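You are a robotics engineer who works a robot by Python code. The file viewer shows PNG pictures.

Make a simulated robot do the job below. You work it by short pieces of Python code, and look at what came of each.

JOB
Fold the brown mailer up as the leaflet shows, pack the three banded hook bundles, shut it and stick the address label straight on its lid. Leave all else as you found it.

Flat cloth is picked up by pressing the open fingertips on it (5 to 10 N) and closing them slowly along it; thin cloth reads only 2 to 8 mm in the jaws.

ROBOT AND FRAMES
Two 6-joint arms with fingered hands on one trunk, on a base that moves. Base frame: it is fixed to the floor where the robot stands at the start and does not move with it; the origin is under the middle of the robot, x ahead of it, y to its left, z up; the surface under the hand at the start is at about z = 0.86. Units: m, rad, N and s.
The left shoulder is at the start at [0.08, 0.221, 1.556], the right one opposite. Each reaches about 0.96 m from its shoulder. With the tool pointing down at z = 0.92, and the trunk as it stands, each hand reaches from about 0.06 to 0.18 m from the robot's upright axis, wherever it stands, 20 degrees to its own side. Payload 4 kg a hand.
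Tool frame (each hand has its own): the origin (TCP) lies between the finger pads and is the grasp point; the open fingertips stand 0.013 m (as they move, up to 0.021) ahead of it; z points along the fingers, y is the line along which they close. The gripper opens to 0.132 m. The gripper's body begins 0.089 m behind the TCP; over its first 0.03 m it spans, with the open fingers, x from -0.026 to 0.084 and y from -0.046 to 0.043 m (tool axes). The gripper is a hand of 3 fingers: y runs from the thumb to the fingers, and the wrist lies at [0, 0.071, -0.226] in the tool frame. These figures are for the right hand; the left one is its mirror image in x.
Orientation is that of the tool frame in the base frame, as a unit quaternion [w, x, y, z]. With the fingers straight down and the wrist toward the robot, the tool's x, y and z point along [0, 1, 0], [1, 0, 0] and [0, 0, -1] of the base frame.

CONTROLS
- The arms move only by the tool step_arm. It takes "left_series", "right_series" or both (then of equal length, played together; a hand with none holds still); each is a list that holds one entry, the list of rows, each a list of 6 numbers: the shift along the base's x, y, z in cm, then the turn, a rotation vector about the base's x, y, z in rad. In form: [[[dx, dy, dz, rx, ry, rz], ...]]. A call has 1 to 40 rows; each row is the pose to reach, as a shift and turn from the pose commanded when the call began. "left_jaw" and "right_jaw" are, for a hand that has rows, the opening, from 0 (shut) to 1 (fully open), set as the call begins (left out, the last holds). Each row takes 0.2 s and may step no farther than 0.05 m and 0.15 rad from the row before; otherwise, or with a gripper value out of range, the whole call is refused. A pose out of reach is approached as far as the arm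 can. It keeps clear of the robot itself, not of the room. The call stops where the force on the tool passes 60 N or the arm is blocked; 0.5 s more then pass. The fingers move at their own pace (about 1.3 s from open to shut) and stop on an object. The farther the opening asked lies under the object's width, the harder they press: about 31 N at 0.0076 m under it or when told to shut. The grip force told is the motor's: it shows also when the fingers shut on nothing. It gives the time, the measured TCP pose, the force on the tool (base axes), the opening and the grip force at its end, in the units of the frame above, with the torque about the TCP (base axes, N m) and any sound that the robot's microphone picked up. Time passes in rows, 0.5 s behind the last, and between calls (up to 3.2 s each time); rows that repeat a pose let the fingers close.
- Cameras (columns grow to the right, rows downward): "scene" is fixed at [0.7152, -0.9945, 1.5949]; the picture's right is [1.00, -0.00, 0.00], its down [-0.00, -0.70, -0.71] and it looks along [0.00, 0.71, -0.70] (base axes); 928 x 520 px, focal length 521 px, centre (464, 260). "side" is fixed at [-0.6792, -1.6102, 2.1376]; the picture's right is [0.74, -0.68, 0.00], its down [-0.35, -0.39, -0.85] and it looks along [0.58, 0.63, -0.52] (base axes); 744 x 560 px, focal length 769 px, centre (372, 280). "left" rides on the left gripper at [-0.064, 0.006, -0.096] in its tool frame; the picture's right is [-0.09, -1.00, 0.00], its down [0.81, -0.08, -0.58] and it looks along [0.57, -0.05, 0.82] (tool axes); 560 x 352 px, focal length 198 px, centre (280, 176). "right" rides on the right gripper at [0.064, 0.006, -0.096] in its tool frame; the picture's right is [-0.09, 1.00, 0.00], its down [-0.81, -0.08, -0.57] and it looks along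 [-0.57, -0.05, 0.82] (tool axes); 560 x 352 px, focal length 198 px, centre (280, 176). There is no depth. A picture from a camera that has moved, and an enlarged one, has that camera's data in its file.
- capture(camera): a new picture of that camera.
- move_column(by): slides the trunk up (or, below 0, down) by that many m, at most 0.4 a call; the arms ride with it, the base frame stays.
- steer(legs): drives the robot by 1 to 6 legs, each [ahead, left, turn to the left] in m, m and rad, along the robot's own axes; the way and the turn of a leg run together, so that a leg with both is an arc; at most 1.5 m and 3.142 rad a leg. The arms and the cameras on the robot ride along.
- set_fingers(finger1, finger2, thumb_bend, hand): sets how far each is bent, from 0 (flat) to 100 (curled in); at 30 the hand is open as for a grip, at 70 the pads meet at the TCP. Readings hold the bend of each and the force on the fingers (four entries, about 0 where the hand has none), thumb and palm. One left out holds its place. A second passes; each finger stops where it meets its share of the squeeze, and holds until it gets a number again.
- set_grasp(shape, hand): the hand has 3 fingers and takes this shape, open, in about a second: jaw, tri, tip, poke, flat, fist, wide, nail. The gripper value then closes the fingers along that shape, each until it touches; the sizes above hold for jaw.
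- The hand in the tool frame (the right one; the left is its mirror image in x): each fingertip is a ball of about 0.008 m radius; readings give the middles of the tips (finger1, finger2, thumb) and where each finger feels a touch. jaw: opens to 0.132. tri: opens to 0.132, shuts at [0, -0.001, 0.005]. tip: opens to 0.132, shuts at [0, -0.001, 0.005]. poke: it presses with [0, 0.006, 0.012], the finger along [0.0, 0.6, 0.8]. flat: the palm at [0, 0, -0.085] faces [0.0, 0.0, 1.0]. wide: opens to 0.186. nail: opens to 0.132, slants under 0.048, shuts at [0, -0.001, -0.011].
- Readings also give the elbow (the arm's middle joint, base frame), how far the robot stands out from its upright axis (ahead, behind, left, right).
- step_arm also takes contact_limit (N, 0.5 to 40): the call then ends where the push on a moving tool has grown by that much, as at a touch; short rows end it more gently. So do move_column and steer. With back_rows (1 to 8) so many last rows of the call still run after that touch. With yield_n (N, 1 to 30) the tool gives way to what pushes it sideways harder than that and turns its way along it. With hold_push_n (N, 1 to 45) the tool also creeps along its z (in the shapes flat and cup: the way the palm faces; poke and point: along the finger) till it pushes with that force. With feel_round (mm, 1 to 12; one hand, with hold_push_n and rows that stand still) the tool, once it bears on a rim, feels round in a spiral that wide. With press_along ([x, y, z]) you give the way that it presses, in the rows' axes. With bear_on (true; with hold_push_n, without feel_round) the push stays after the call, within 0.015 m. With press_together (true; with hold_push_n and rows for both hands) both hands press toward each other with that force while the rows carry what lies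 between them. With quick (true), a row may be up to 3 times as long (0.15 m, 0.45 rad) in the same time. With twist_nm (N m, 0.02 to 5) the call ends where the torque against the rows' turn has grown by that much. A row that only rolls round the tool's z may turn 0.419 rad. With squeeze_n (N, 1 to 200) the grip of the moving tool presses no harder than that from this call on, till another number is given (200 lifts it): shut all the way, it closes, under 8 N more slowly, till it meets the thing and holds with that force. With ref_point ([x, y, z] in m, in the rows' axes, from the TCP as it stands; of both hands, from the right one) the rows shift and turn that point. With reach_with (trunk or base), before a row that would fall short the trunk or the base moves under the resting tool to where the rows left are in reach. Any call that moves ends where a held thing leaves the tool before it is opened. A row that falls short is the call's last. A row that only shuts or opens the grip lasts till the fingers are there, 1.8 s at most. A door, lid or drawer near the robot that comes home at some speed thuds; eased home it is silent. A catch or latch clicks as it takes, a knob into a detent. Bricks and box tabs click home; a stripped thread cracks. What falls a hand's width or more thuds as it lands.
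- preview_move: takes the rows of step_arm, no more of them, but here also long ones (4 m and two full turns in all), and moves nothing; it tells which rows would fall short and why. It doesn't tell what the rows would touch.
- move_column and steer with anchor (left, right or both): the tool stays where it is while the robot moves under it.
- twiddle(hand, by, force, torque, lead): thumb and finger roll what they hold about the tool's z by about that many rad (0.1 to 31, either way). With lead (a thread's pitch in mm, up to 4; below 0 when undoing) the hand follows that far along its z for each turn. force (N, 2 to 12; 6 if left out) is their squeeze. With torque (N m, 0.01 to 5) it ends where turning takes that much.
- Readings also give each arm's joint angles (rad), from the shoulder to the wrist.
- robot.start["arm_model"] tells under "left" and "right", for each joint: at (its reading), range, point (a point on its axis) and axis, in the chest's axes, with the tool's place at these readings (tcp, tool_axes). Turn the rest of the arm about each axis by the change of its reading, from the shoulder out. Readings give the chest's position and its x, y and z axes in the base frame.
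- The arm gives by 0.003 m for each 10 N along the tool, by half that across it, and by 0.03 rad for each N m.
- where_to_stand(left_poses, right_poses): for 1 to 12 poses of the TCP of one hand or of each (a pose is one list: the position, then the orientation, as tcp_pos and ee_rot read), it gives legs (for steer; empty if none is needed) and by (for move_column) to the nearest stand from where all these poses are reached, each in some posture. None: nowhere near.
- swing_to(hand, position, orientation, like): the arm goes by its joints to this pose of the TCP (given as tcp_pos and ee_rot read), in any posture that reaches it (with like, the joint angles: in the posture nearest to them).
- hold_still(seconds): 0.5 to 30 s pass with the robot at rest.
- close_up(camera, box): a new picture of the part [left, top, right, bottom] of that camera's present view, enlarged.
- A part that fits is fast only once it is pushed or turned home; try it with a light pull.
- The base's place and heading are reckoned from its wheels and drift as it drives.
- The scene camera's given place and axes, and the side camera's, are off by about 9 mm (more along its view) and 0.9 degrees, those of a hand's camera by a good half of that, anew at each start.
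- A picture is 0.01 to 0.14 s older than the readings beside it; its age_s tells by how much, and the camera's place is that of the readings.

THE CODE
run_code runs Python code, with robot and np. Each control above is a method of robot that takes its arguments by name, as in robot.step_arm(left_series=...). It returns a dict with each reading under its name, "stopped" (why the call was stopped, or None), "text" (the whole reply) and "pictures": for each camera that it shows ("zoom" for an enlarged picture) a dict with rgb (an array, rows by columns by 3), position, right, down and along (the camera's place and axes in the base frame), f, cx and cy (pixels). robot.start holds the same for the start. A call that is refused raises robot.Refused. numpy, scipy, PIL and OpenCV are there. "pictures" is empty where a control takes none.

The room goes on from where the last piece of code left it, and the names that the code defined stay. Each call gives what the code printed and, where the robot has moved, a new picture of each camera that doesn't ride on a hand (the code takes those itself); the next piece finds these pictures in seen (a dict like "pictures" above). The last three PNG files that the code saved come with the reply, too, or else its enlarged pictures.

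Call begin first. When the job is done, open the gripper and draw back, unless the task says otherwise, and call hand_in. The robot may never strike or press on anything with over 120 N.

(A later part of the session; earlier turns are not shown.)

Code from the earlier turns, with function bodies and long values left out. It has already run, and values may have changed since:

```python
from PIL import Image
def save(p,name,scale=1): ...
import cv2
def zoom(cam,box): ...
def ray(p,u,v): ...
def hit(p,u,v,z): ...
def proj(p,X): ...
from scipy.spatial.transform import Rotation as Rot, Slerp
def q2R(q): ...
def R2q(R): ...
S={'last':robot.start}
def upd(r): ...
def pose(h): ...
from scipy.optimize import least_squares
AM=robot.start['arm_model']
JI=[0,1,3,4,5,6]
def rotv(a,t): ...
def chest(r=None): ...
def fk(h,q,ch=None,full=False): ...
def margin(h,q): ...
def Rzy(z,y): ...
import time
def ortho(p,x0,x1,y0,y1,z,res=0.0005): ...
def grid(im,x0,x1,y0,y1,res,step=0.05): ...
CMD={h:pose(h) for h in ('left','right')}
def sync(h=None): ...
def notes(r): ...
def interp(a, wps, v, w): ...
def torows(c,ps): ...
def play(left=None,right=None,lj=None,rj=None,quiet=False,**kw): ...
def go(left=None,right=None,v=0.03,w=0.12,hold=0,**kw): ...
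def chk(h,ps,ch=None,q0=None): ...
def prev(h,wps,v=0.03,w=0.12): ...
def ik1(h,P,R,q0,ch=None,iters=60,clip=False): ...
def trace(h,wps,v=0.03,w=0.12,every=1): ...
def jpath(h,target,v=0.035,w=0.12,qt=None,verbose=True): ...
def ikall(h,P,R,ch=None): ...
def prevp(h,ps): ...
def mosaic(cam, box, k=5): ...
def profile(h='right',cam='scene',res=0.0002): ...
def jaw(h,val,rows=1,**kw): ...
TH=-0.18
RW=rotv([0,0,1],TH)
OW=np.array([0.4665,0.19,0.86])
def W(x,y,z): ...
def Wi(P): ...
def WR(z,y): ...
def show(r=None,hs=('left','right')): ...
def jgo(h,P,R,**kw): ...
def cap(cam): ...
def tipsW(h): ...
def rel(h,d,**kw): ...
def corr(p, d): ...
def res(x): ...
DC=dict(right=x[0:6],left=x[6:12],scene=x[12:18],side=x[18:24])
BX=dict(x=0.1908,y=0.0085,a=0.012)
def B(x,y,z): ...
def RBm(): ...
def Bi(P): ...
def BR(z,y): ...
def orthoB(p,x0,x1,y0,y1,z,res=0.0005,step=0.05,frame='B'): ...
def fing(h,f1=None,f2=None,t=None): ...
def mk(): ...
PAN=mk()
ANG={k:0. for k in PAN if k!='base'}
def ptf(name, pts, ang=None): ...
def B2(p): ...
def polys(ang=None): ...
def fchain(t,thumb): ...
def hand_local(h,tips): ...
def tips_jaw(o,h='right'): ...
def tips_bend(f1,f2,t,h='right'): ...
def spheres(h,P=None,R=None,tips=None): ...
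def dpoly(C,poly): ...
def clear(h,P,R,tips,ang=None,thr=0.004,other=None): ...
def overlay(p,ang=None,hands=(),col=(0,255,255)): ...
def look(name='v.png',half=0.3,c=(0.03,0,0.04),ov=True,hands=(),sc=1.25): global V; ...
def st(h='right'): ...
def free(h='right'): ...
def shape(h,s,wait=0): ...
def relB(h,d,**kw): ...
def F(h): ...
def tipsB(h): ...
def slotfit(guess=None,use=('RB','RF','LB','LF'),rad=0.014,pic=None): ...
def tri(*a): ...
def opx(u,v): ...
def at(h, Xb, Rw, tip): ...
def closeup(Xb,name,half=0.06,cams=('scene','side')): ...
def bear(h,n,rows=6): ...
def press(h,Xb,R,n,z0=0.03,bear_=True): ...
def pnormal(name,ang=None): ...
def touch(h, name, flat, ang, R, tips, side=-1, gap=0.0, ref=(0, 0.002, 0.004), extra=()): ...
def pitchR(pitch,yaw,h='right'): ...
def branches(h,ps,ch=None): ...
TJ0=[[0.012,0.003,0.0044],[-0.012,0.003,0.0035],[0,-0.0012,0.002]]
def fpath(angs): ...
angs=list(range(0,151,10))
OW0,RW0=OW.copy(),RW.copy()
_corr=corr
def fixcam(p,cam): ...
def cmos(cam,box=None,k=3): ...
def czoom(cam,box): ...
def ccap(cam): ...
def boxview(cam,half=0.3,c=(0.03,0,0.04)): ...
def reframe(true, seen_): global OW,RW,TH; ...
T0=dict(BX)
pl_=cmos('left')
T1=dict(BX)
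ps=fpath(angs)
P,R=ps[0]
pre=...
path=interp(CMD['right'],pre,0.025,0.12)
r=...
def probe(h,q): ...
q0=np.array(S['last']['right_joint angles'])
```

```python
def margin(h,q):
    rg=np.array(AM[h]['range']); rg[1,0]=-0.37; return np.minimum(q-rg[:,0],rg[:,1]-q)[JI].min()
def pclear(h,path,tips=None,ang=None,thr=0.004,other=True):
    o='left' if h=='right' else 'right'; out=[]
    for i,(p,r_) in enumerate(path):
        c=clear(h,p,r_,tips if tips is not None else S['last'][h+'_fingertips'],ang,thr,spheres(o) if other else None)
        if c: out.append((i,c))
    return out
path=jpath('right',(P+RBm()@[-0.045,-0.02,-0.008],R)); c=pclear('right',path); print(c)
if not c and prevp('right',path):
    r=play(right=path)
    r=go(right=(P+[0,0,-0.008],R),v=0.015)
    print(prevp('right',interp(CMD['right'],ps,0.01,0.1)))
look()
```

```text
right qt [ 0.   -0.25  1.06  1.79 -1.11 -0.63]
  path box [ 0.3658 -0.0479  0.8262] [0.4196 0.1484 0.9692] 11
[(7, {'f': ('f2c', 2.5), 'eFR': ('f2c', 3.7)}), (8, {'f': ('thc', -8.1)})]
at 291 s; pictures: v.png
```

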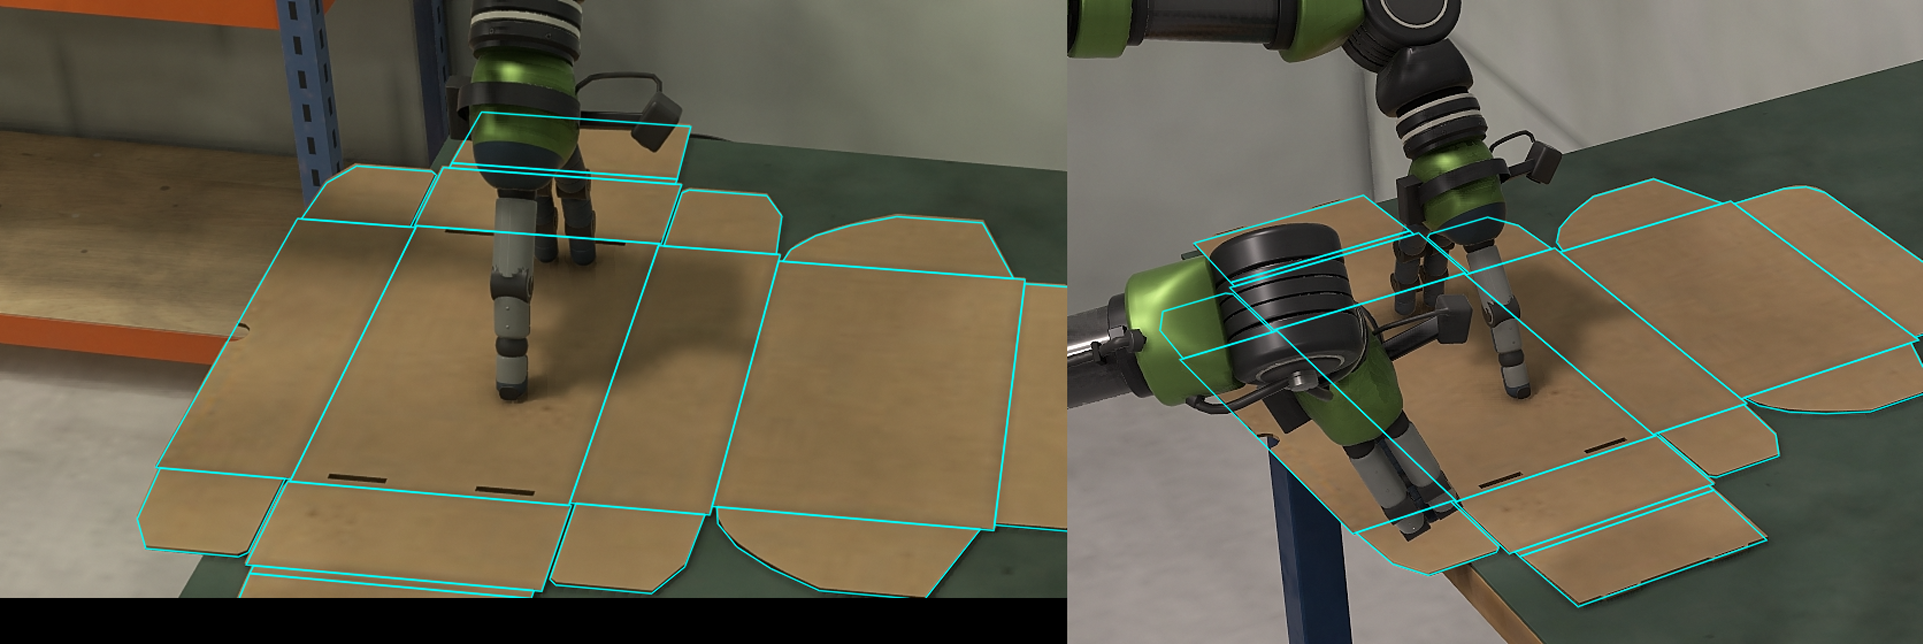

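```python
path=jpath('right',(P+RBm()@[-0.045,-0.02,0.04],pitchR(22,20))); c=pclear('right',path); print(c)
if not c and prevp('right',path):
    r=play(right=path)
    path=interp(CMD['right'],[(P+RBm()@[-0.045,-0.02,-0.008],R),(P+[0,0,-0.008],R)],0.015,0.1); c=pclear('right',path); print(c)
    if not c and prevp('right',path):
        play(right=path)
        print(prevp('right',interp(CMD['right'],ps,0.015,0.1)))
look()
```

```text
no IK
Traceback (most recent call last):
  File "code43", line 2, in <module>
    path=jpath('right',(P+RBm()@[-0.045,-0.02,0.04],pitchR(22,20))); c=pclear('right',path); print(c)
                                                                       ~~~~~~^^^^^^^^^^^^^^
  File "code42", line 6, in pclear
    for i,(p,r_) in enumerate(path):
                    ~~~~~~~~~^^^^^^
TypeError: 'NoneType' object is not iterable
at 291 s; pictures: none, as the robot has not moved
```

```python
def ikall(h,P,R,ch=None):
    P=np.array(P,float); out=[]
    # arm joints from the wrist centre first
    wc=P+R@np.array([0,0.071,-0.226]); q=np.array([0,0.3,0,1.3,0,0,0.])
    for it in range(40):
        _,_,pts,axs=fk(h,q,ch,True); e=wc-pts[4]
        if np.linalg.norm(e)<1e-3: break
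        J=np.array([np.cross(axs[i],pts[4]-pts[i]) for i in range(3)]).T; dq=J.T@np.linalg.solve(J@J.T+1e-4*np.eye(3),e); dq*=min(1,0.3/np.abs(dq).max())
        q[[0,1,3]]+=dq; q[3]=max(q[3],0.05)
    if np.linalg.norm(e)>0.01: return []
    _,_,pts,axs=fk(h,q,ch,True)
    def wr(x):
        qq=q.copy(); qq[4:]=x; return Rot.from_matrix(R@fk(h,qq,ch)[1].T).as_rotvec()
    s=min((least_squares(wr,x0) for x0 in ([0.8,-1.2,1.3],[-0.8,-1.2,-1.3])),key=lambda s:s.cost).x
    for x in (s,[s[0]+np.pi,-s[1],s[2]+np.pi]):
        qq=q.copy(); qq[4:]=x; qq,e=ik1(h,P,R,qq,ch,20); qq=(qq+np.pi)%(2*np.pi)-np.pi
        if e<1e-3 and margin(h,qq)>-0.1: out.append(qq)
    return out
P,R=ps[0]
print(ikall('right',P+RBm()@[-0.045,-0.02,0.04],pitchR(22,20)))
path=jpath('right',(P+RBm()@[-0.045,-0.02,0.04],pitchR(22,20))); c=pclear('right',path); print(c)
if not c and prevp('right',path):
    r=play(right=path)
    path=interp(CMD['right'],[(P+RBm()@[-0.045,-0.02,-0.008],R),(P+[0,0,-0.008],R)],0.015,0.1); c=pclear('right',path); print(c)
    if not c and prevp('right',path):
        play(right=path)
        print(prevp('right',interp(CMD['right'],ps,0.015,0.1)))
look()
```

```text
[array([-0.0192, -0.3936,  0.    ,  1.4955,  1.5025, -1.02  , -0.1205]), array([-0.0194, -0.3938,  0.    ,  1.496 , -1.6391,  1.0197,  3.0214])]
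no IK
Traceback (most recent call last):
  File "code44", line 22, in <module>
    path=jpath('right',(P+RBm()@[-0.045,-0.02,0.04],pitchR(22,20))); c=pclear('right',path); print(c)
                                                                       ~~~~~~^^^^^^^^^^^^^^
  File "code42", line 6, in pclear
    for i,(p,r_) in enumerate(path):
                    ~~~~~~~~~^^^^^^
TypeError: 'NoneType' object is not iterable
at 291 s; pictures: none, as the robot has not moved
```

```python
w1=(P+RBm()@[-0.035,0.0,0.045],pitchR(38,20)); print(ikall('right',*w1))
path=jpath('right',w1); c=pclear('right',path); print(c)
if not c and prevp('right',path):
    r=play(right=path)
    path=interp(CMD['right'],[(P+RBm()@[-0.04,0,0.0],pitchR(25,20)),(P+RBm()@[-0.035,0,-0.012],R),(P+[0,0,-0.008],R)],0.015,0.1); c=pclear('right',path); print(c)
    if not c and prevp('right',path):
        play(right=path)
        print(prevp('right',interp(CMD['right'],ps,0.015,0.1)))
look()
```

```text
[array([-0.16  , -0.3671,  0.    ,  1.6724,  1.1511, -0.9776,  0.4715]), array([-0.1603, -0.3673,  0.    ,  1.6728, -1.9905,  0.9773, -2.6697])]
right qt [-0.16 -0.37  1.67  1.15 -0.98  0.47]
  path box [ 0.3688 -0.0393  0.8792] [0.4041 0.1667 0.97  ] 8
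[]
right every row is in reach
right pW [-0.0825 -0.0371  0.0183] y [ 0.36 -0.93 -0.  ] z [ 0.73  0.29 -0.62] FW [ 0.5  0.8 -0.1] op 0.0 g 31.4
[]
right every row is in reach
right pW [-0.0468 -0.0362 -0.0358] y [ 0.37 -0.93 -0.  ] z [ 0.91  0.36 -0.2 ] FW [0.8 0.6 0.2] op 0.0 g 30.9
right every row is in reach
True
at 298 s; pictures: scene, side, v.png
```

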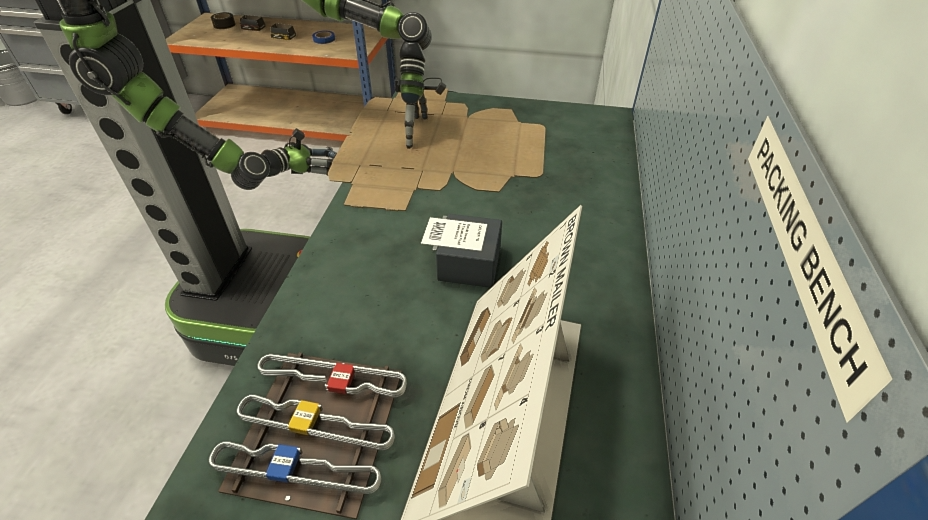

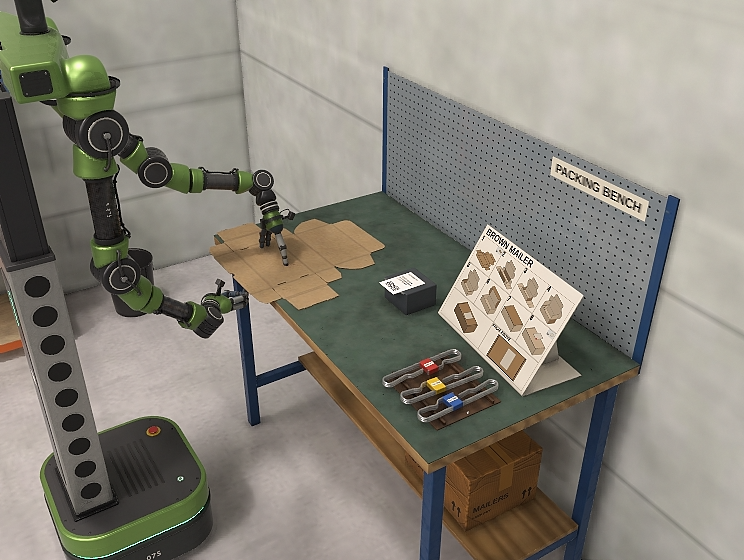

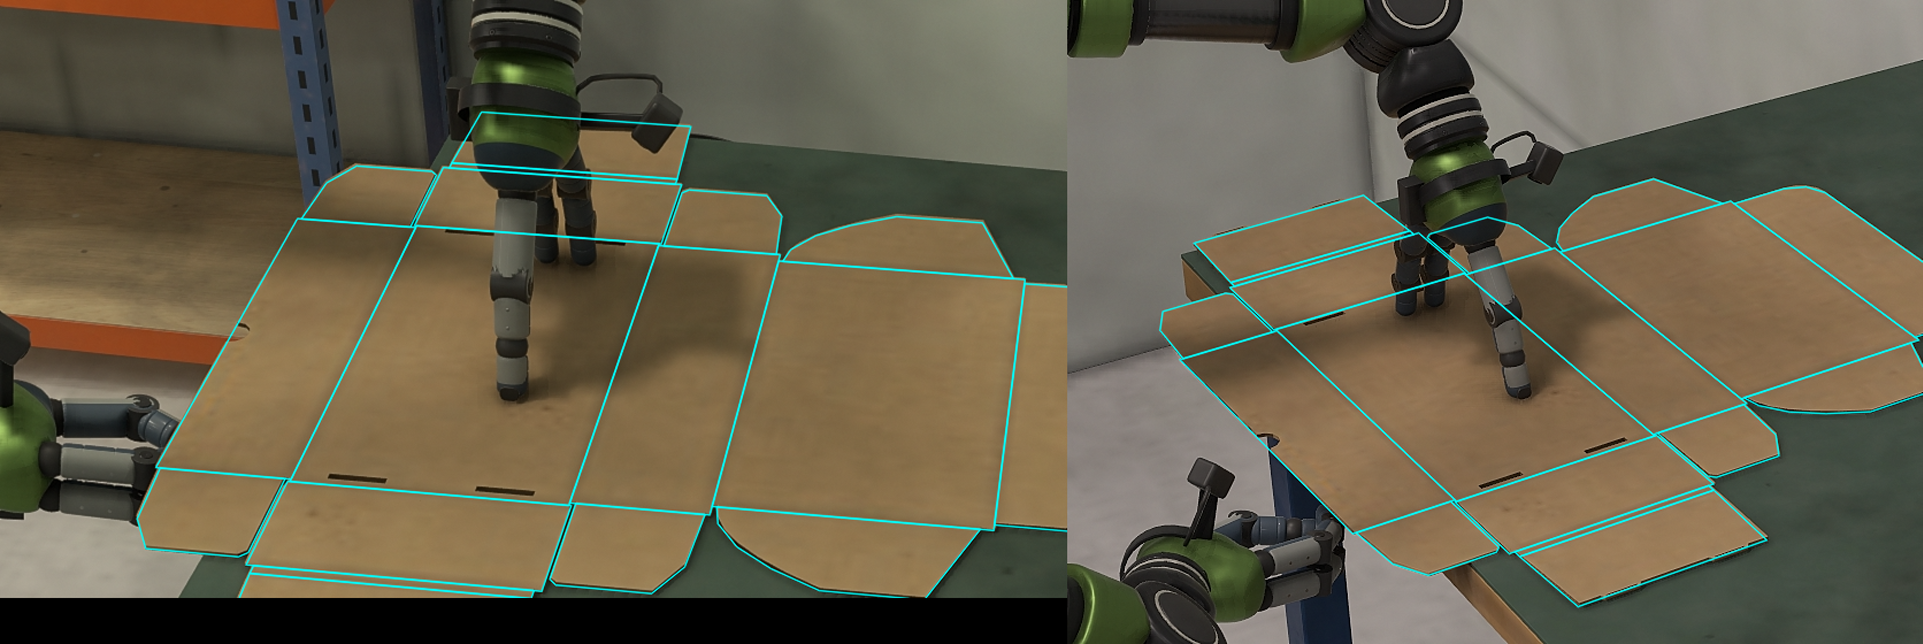

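```python
def Fm(h,s=0.6):
    upd(robot.hold_still(seconds=s)); return F(h)
F0=Fm('right',1); print(F0)
def sweep(h,angs_,poses,stop=12,every=2,v=0.006,name='f',s=0.057):
    for i in range(0,len(poses),every):
        seg=poses[i:i+every]; r=go(**{h:seg},v=v,w=0.08,hold=3,quiet=True); a=angs_[min(i+every,len(poses))-1]
        f=F(h); print(a,'F',f.round(1),'other',F('left' if h=='right' else 'right').round(1))
        if np.linalg.norm(f)>stop or r['stopped']: print('STOP',r['stopped']); return False
    return True
sweep('right',angs[:11],ps[:11])
ANG['f']=100; look('v1.png',half=0.25,c=(-0.03,0,0.03))
r=go(right=ps[9::-1][:7],v=0.008,w=0.08)
slotfit(use=('RB','RF','LB','LF')); ANG['f']=60; look('v2.png',half=0.25,c=(-0.03,0,0.03))
```

```text
[ 0.2058 -0.5724  0.3   ]
10 F [-0.4  0.4 -3. ] other [-2.2  1.  15.5]
30 F [-1.3 -0.9 -3.6] other [-2.8 -1.  16.5]
50 F [-2.9 -2.5 -4.6] other [ 1.4  0.2 15.5]
70 F [-4.5 -1.8 -4. ] other [ 3.8 -0.2 14.7]
90 F [-5.1 -1.  -4.4] other [ 4.4  0.4 14.3]
100 F [-3.7 -1.7 -1.6] other [ 1.5  0.3 15.4]
right pW [-0.0455 -0.036   0.0091] y [ 0.37 -0.93 -0.  ] z [ 0.89  0.36 -0.27] FW [-0.1 -0.1 -0.1] op 0.0 g 30.8
slots ['LF'] {'x': 0.0939, 'y': 0.0421, 'a': 0.027}
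at 317 s; pictures: scene, side, v1.png, v2.png
```

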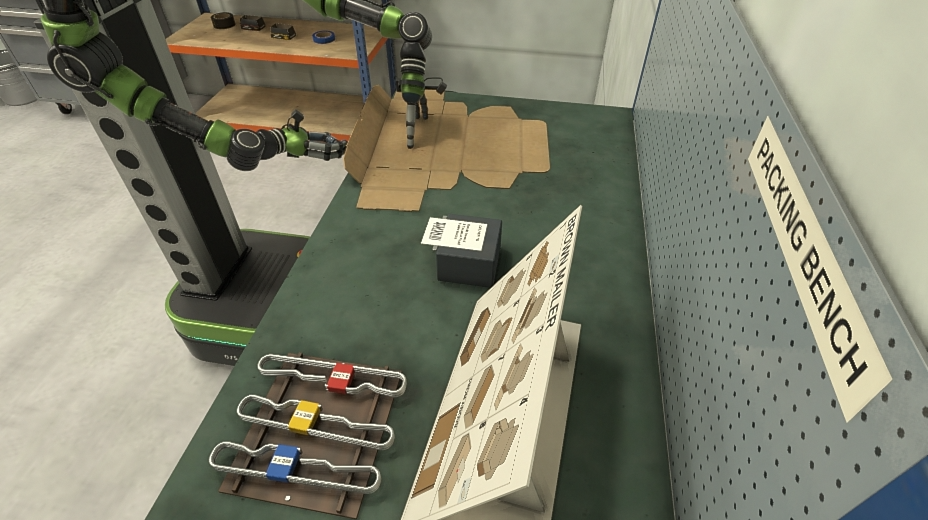

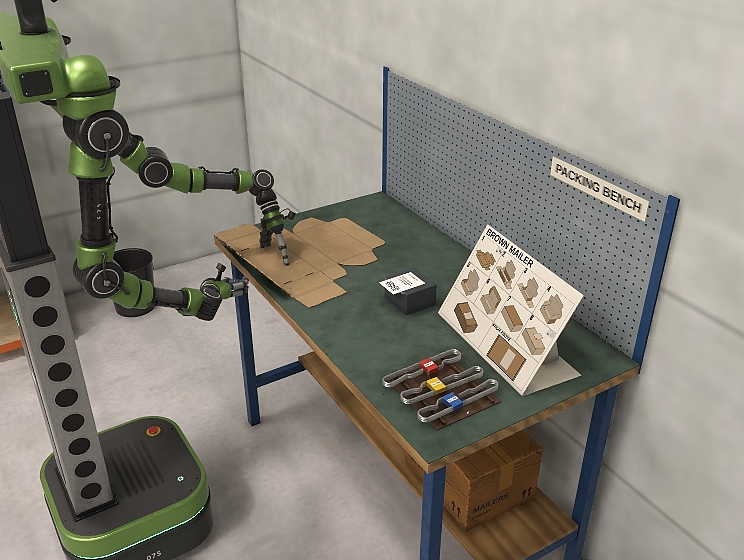

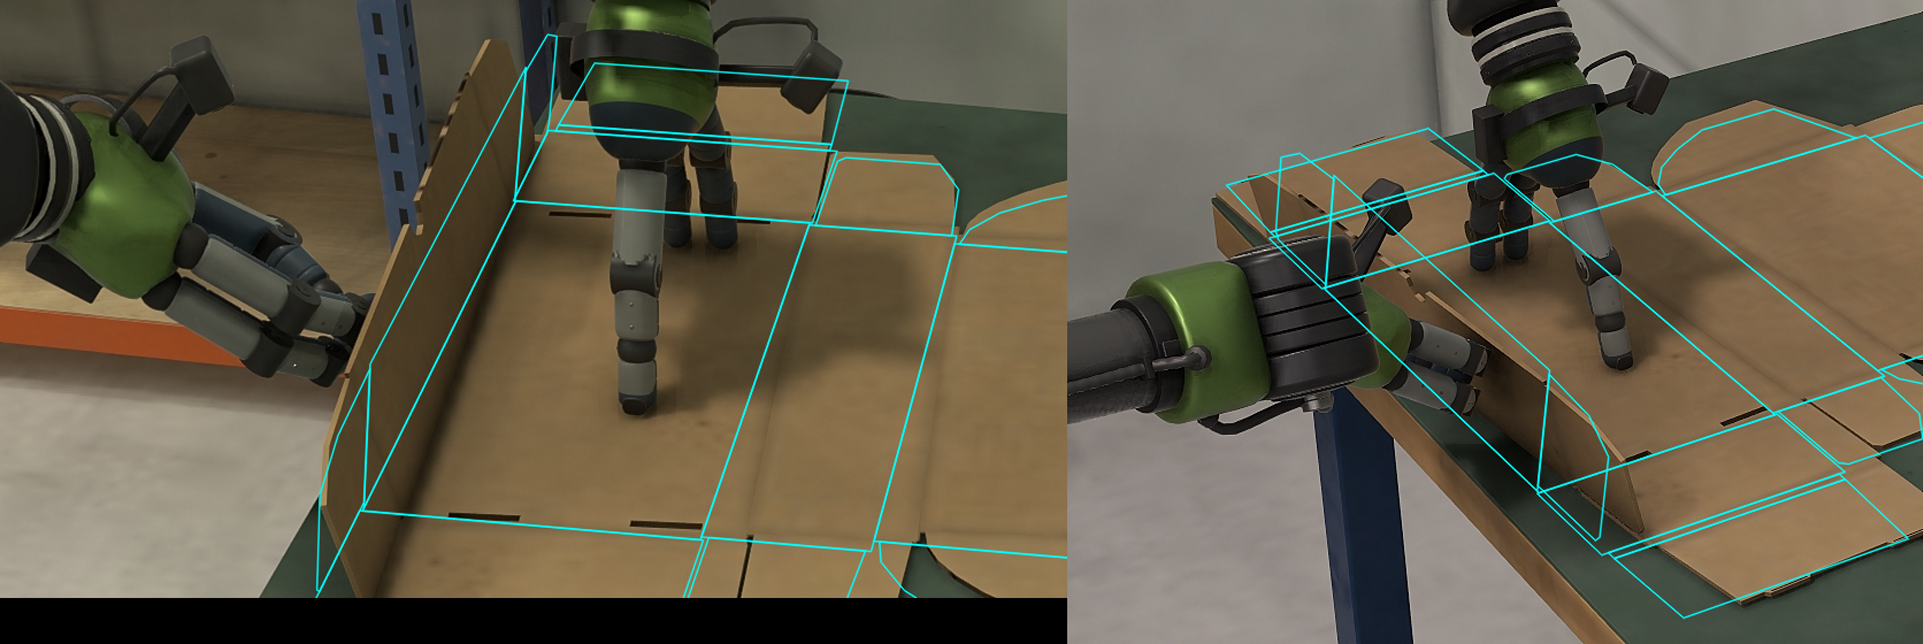

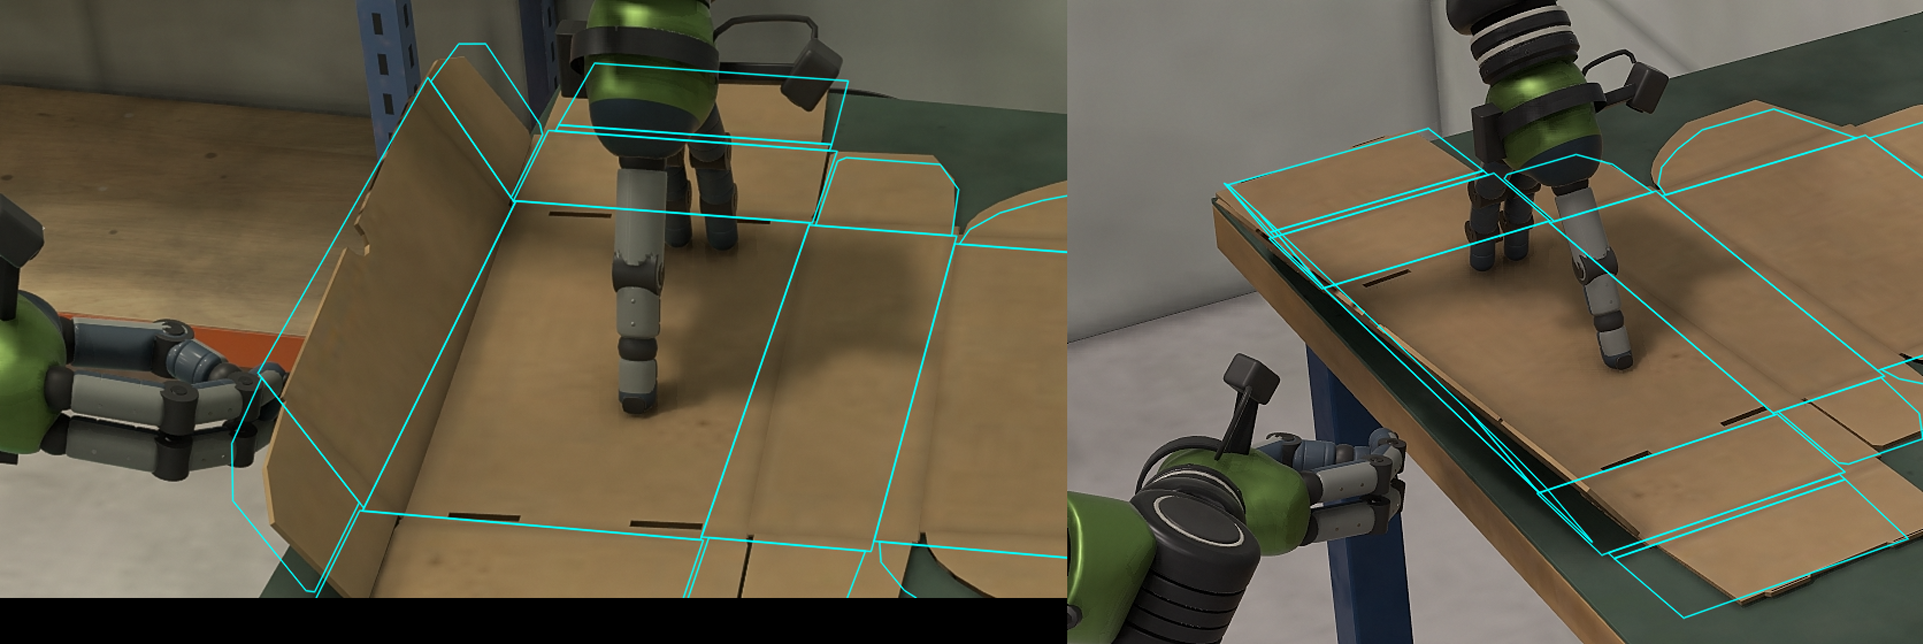

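```python
from scipy.ndimage import map_coordinates, gaussian_filter
def _samples():
    out={}
    for k,(poly,_) in PAN.items():
        if k[0]=='q': continue
        ls=[poly]+([[(x-.0157,y-.0023),(x+.0157,y-.0023),(x+.0157,y+.0023),(x-.0157,y+.0023)] for x in (-.0403,.0403) for y in (-.134,.134)] if k=='base' else [])
        A=[];T=[];Wt=[]
        for j,l in enumerate(ls):
            l=np.array(l,float)
            for a,b in zip(l,np.roll(l,-1,0)):
                L=np.linalg.norm(b-a); n=max(1,int(L/(0.007 if j==0 else 0.004)))
                for u in (np.arange(n)+.5)/n: A.append(a+(b-a)*u); T.append(a+(b-a)*u+(b-a)/L*0.002); Wt.append(1.0)
        out[k]=(np.array(A),np.array(T))
    return out
SMP=_samples()
def robot_spheres():
    C=[];Rr=[]
    for h in ('left','right'):
        c,r,_=spheres(h); C.append(c); Rr.append(r+0.003)
        _,_,pts,_=fk(h,S['last'][h+'_joint angles'],None,True)
        for a,b in ((pts[1],pts[2]),(pts[2],pts[4])):
            C.append(np.linspace(a,b,10)); Rr.append(np.full(10,0.058))
    return np.vstack(C),np.concatenate(Rr)
def prep(p):
    q=dict(p); im=np.log(np.asarray(p['rgb']).astype('float32')+12); q['G']={}
    px=p['f']/np.linalg.norm(B(0,0,0)-p['position'])*0.001
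    for s in (0.7,2.0):
        g=cv2.GaussianBlur(im,(0,0),max(0.8,0.6*px)); gx=cv2.Sobel(g,cv2.CV_32F,1,0,ksize=3); gy=cv2.Sobel(g,cv2.CV_32F,0,1,ksize=3)
        J=np.stack([(gx*gx).sum(2),(gx*gy).sum(2),(gy*gy).sum(2)],-1); m=np.sqrt(J[...,0]+J[...,2])*px+1e-6
        J=J*(px*px/m**2*np.tanh(m/0.5))[...,None]
        q['G'][s]=cv2.GaussianBlur(J,(0,0),s*px)
    q['rs']=robot_spheres(); return q
def model_pts(keys,ang=None):
    A=[];T=[];K=[]
    for k in keys:
        a,t=SMP[k]; z=np.full((len(a),1),0.001)
        A.append(ptf(k,np.c_[a,z],ang)); T.append(ptf(k,np.c_[t,z],ang)); K+=[k]*len(a)
    return B2(np.vstack(A)),B2(np.vstack(T)),np.array(K)
def visible(p,A,K,pl):
    o=p['position']; D=A-o; L=np.linalg.norm(D,axis=1); D=D/L[:,None]; vis=(D@p['along'])>0.2
    for k,poly in pl.items():
        n=np.cross(poly[1]-poly[0],poly[2]-poly[1]); n/=np.linalg.norm(n); t=((poly[0]-o)@n)/(D@n+1e-12); X=o+D*t[:,None]
        ins=(t>0)&(t<L-0.008)
        for a,b in zip(poly,np.roll(poly,-1,0)): ins&=(X-a)@np.cross(n,b-a)>=0
        vis&=~ins
    C,r=p['rs']; t=D@(C-o).T; d2=((C-o)**2).sum(1)[None]-t*t
    vis&=~((d2<r*r)&(t<L[:,None])&(t>0.03)).any(1)
    return vis
def escore(pics,keys,s,vis=None):
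    A,T,K=model_pts(keys); tot=0
    for i,p in enumerate(pics):
        m=vis[i] if vis is not None else visible(p,A,K,polys())
        uv=proj(p,A[m]); t=proj(p,T[m])-uv; t/=np.linalg.norm(t,axis=1)[:,None]+1e-9
        if not len(uv): continue
        J=cv2.remap(p['G'][s],(uv[:,0]-.5).astype('float32')[None],(uv[:,1]-.5).astype('float32')[None],cv2.INTER_LINEAR)[0]
        nx,ny=-t[:,1],t[:,0]; e=J[:,0]*nx*nx+2*J[:,1]*nx*ny+J[:,2]*ny*ny; tot+=(2*e-(J[:,0]+J[:,2])).clip(-0.05).sum()
    return tot
def affected(key): return [k for k in SMP if any(h[0]==key for h in PAN[k][1])] 
def grab(hands=(),half=0.3,c=(0.03,0,0.05)):
    global V
    V={k:boxview(k,half,c) for k in ('scene','side')}
    for h in hands: V[h]=cmos(h,k=2)
    return [prep(p) for p in V.values()]
def scan(pics,key,lo,hi,step,s,keys=None,verbose=False):
    keys=keys or [key if key[0]!='q' else 'r'+key[1]]
    vals=np.arange(lo,hi+1e-9,step); sc=[]
    for v in vals:
        if key[0]=='R': ANG['q'+key[1]]=ANG['r'+key[1]]=v/2; sc.append(escore(pics,['r'+key[1]],s))
        else: ANG[key]=v; sc.append(escore(pics,keys,s))
    v=float(vals[int(np.argmax(sc))])
    if key[0]=='R': ANG['q'+key[1]]=ANG['r'+key[1]]=v/2
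    else: ANG[key]=v
    return v
from scipy.optimize import minimize
def fitpose(pics,keys=None,rng=0.0,rnga=0.0):
    keys=keys or list(SMP); A,T,K=model_pts(keys); pl=polys(); vis=[visible(p,A,K,pl) for p in pics]
    def f(x,s): BX.update(x=x[0]/1000,y=x[1]/1000,a=x[2]/200); return -escore(pics,keys,s,vis)
    x0=np.array([BX['x']*1000,BX['y']*1000,BX['a']*200])
    if rng:
        c=[x0+[dx,dy,da] for dx in np.arange(-rng*1000,rng*1000+.1,4) for dy in np.arange(-rng*1000,rng*1000+.1,4) for da in np.arange(-rnga*200,rnga*200+.1,4)]
        x0=min(c,key=lambda x:f(x,2.0))
    for s,d in ((2.0,3),(0.7,1)):
        x0=minimize(f,x0,args=(s,),method='Nelder-Mead',options=dict(initial_simplex=np.vstack([x0,x0+d*np.eye(3)]),xatol=0.1,fatol=0.05)).x
    f(x0,0.7); BX.update({k:float(v) for k,v in BX.items()})
def getang(k): return ANG['q'+k[1]]+ANG['r'+k[1]] if k[0]=='R' else ANG[k]
def fit(pics,posekeys=None,rng=0.0,rnga=0.0,**angs_):
    if posekeys!=[]: fitpose(pics,posekeys,rng,rnga)
    for k,w in angs_.items():
        a=getang(k); lo,hi=(a-w,a+w) if np.isscalar(w) else w
        a=scan(pics,k,lo,hi,2,2.0); scan(pics,k,a-3,a+3,0.5,0.7)
    print({k:round(v,4) for k,v in BX.items()},{k:round(v,1) for k,v in ANG.items() if v})
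def draw(pics,name='v.png',ov=True,which=None):
    ims=[]
    for p in pics if which is None else [pics[i] for i in which]:
        im=np.ascontiguousarray(np.asarray(p['rgb']).astype('uint8'))
        if ov:
            A,T,K=model_pts(list(SMP)); m=visible(p,A,K,polys())
            for u in (proj(p,A[m])-.5)*16:
                if np.abs(u).max()<1e5: cv2.circle(im,(int(u[0]),int(u[1])),14,(0,255,255),-1,cv2.LINE_AA,4)
        if im.shape[1]>1000: im=cv2.resize(im,(891,560),interpolation=cv2.INTER_AREA)
        ims.append(np.pad(im,((0,560-im.shape[0]),(0,0),(0,0))))
    rows=[np.hstack(ims[i:i+2]) for i in range(0,len(ims),2)]; w=max(r.shape[1] for r in rows)
    im=np.vstack([np.pad(r,((0,0),(0,w-r.shape[1]),(0,0))) for r in rows]); s=min(1.15,1950/w)
    Image.fromarray(cv2.resize(im,None,fx=s,fy=s,interpolation=cv2.INTER_CUBIC)).save(name)
t=time.time(); pics=grab(); BX.update(x=0.104,y=0.040,a=0.09)
fit(pics,['base','b','lid','sR','sL','eBR','eBL','dR','dL','tuck'],0.008,0.04,f=(30,90),RR=(0,10)); draw(pics); print(time.time()-t)
```

```text
{'x': 0.1045, 'y': 0.0423, 'a': 0.0959} {'f': 49.5}
11.453924655914307
at 319 s; pictures: v.png
```

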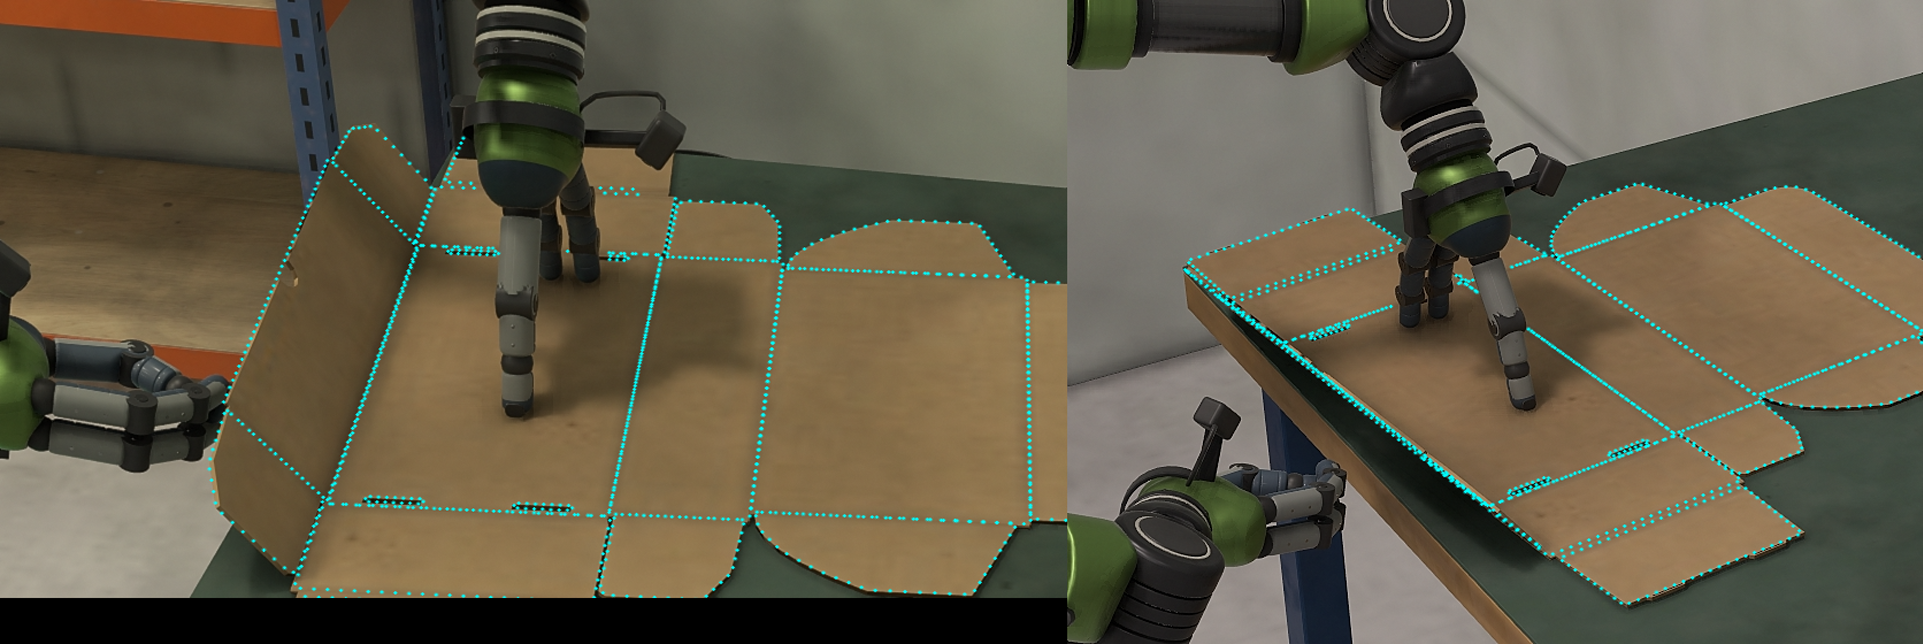

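```python
r=bear('left',24); print(tipsB('left'))
def fpath(angs,y=-0.035):
    out=[]
    for a in angs:
        R=pitchR(np.interp(a,[0,60,150],[12,20,55]),20); s=np.interp(a,[0,60,150],[0.058,0.06,0.062])
        out.append((touch('right','f',(-0.0762-s,y),dict(f=a),R,TJ0,ref=TJ0[0]),R))
    return out
angs=[40,50,60,70,80,90,100,108,115]; ps=fpath(angs)
for a,(P,R) in zip(angs,ps): print(a,Bi(P),clear('right',P,R,TJ0,dict(f=a),other=spheres('left')))
print(clear('left',*pose('left'),S['last']['left_fingertips'],dict(f=130)))
if prevp('right',interp(CMD['right'],ps,0.015,0.1)):
    sweep('right',angs,ps,every=3)
    ANG['f']=112; pics=grab(); fit(pics,['base','b','lid','sR','sL','eBR','eBL','dR','dL','tuck'],f=12); draw(pics,'v1.png')
    r=go(right=ps[-2:1:-1],v=0.008,w=0.08); upd(robot.hold_still(seconds=1))
    pics=grab(); fit(pics,[],f=(60,110)); draw(pics,'v2.png')
```

```text
left pW [0.121  0.0762 0.0145] y [-0.04  1.    0.  ] z [ 0.  0. -1.] FW [-0.7  0.2 24.3] op 0.1319 g 0.1
[[ 0.0355  0.1054  0.0099]
 [ 0.0117  0.1069  0.01  ]
 [ 0.015  -0.0424  0.0099]]
40 [-0.1361 -0.0348  0.0222] {'f': ('f1c', 0.1)}
50 [-0.1304 -0.0349  0.0311] {'f': ('f1c', 0.1)}
60 [-0.1232 -0.035   0.0389] {'f': ('f1c', 0.1)}
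70 [-0.1151 -0.0352  0.0456] {'f': ('f1c', 0.1)}
80 [-0.106  -0.0354  0.0508] {'f': ('f1c', 0.1)}
90 [-0.0962 -0.0356  0.0543] {'f': ('f1c', 0.1)}
100 [-0.086  -0.0358  0.0559] {'f': ('f1c', 0.1)}
108 [-0.0777 -0.0359  0.0559] {'f': ('f1c', 0.1)}
115 [-0.0706 -0.036   0.0549] {'f': ('f1c', 0.1)}
{'base': ('thc', -1.6), 'table': ('thc', 1.4)}
right every row is in reach
60 F [-0.7  0.5 -0.9] other [-1.3 -0.7 23.4]
90 F [-3.3 -1.  -1.9] other [-1.2 -0.9 22.7]
115 F [-3.8 -2.3  0.3] other [-0.1  0.5 24.6]
{'x': 0.1046, 'y': 0.0423, 'a': 0.0948} {'f': 111.0}
right pW [-0.0173 -0.0044  0.0378] y [ 0.43 -0.9  -0.  ] z [ 0.85  0.4  -0.34] FW [ 0.2 -0.4  1. ] op 0.0 g 30.7
{'x': 0.1046, 'y': 0.0423, 'a': 0.0948} {'f': 68.5}
at 336 s; pictures: scene, side, v1.png, v2.png
```

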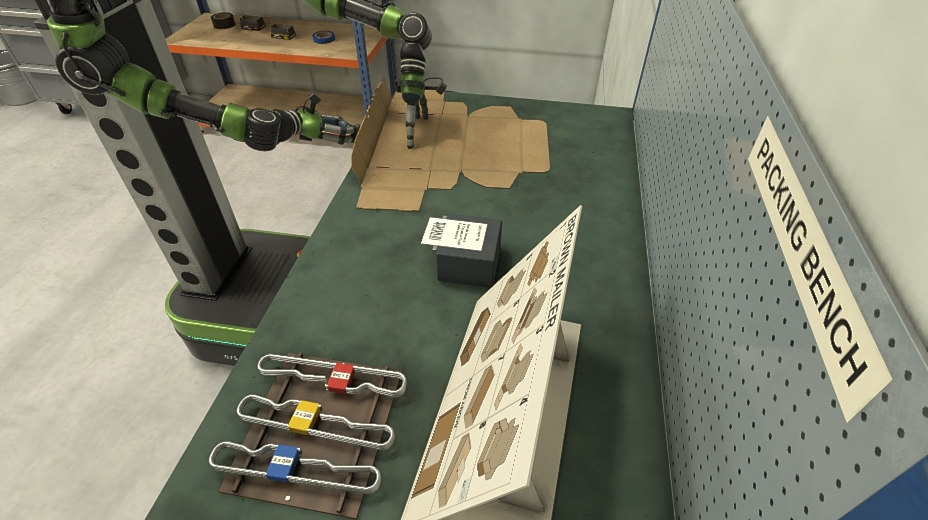

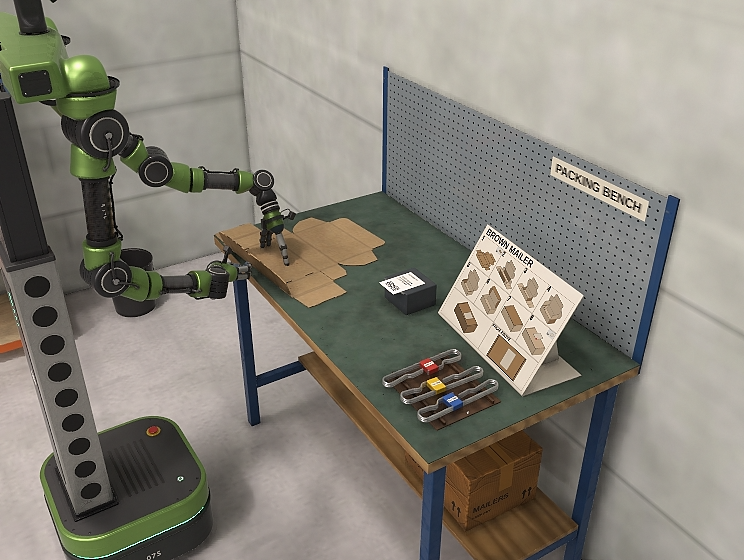

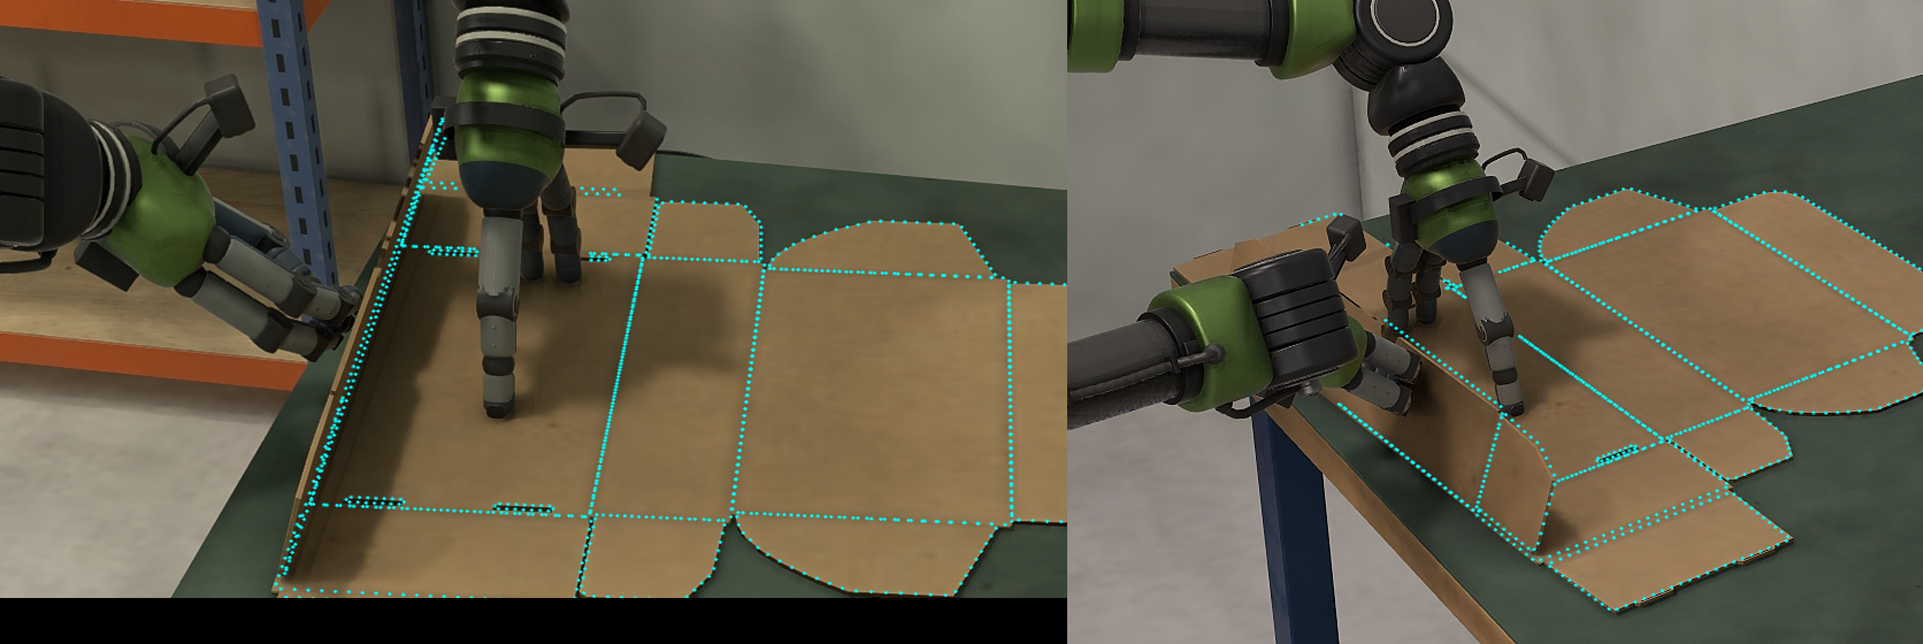

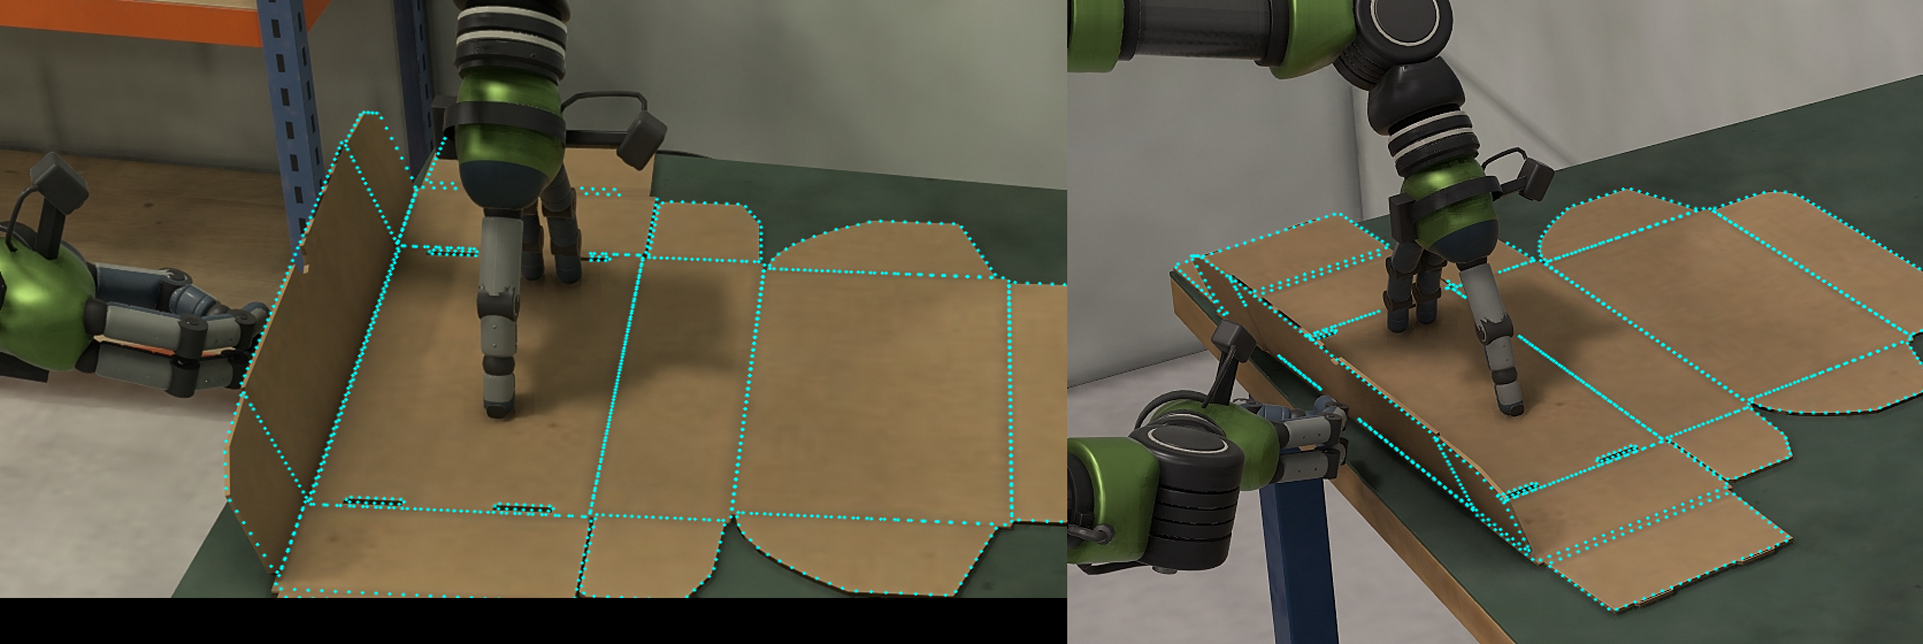

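```python
angs=[70,80,90,100,110,120,127,134,140]; ps=fpath(angs)
for a,(P,R) in zip(angs[-2:],ps[-2:]): print(a,Bi(P),clear('right',P,R,TJ0,dict(f=a),other=spheres('left')))
print(clear('left',*pose('left'),S['last']['left_fingertips'],dict(f=140),thr=0.01))
if prevp('right',interp(CMD['right'],ps,0.015,0.1)):
    sweep('right',angs,ps,every=3)
    ANG['f']=135; pics=grab(); fit(pics,['base','b','lid','sR','sL','eBR','eBL','dR','dL','tuck'],f=12); draw(pics,'v1.png')
    r=go(right=ps[-2::-1],v=0.008,w=0.08); upd(robot.hold_still(seconds=1))
    pics=grab(); fit(pics,[],f=(60,110))
    upd(robot.hold_still(seconds=15)); pics=grab(); fit(pics,[],f=(60,110)); draw(pics,'v2.png')
```

```text
134 [-0.0525 -0.0363  0.0479] {'f': ('f1c', 0.1)}
140 [-0.0474 -0.0363  0.0444] {'f': ('f1c', 0.1)}
{'base': ('f1c', -2.0), 'table': ('f1c', 1.0)}
right every row is in reach
90 F [-1.4 -0.9 -1.1] other [-1.8 -2.  24. ]
120 F [-4.2 -1.9 -0.3] other [-1.  -0.6 23.9]
140 F [-5.8  2.2  3.6] other [-0.4 -1.7 23.6]
{'x': 0.1043, 'y': 0.0418, 'a': 0.0959} {'f': 131.0}
right pW [-0.0096 -0.0025  0.044 ] y [ 0.43 -0.9   0.  ] z [ 0.82  0.39 -0.4 ] FW [-0.4 -0.3 -0.6] op 0.0 g 30.7
{'x': 0.1043, 'y': 0.0418, 'a': 0.0959} {'f': 91.5}
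{'x': 0.1043, 'y': 0.0418, 'a': 0.0959} {'f': 91.5}
at 363 s; pictures: scene, side, v1.png, v2.png
```

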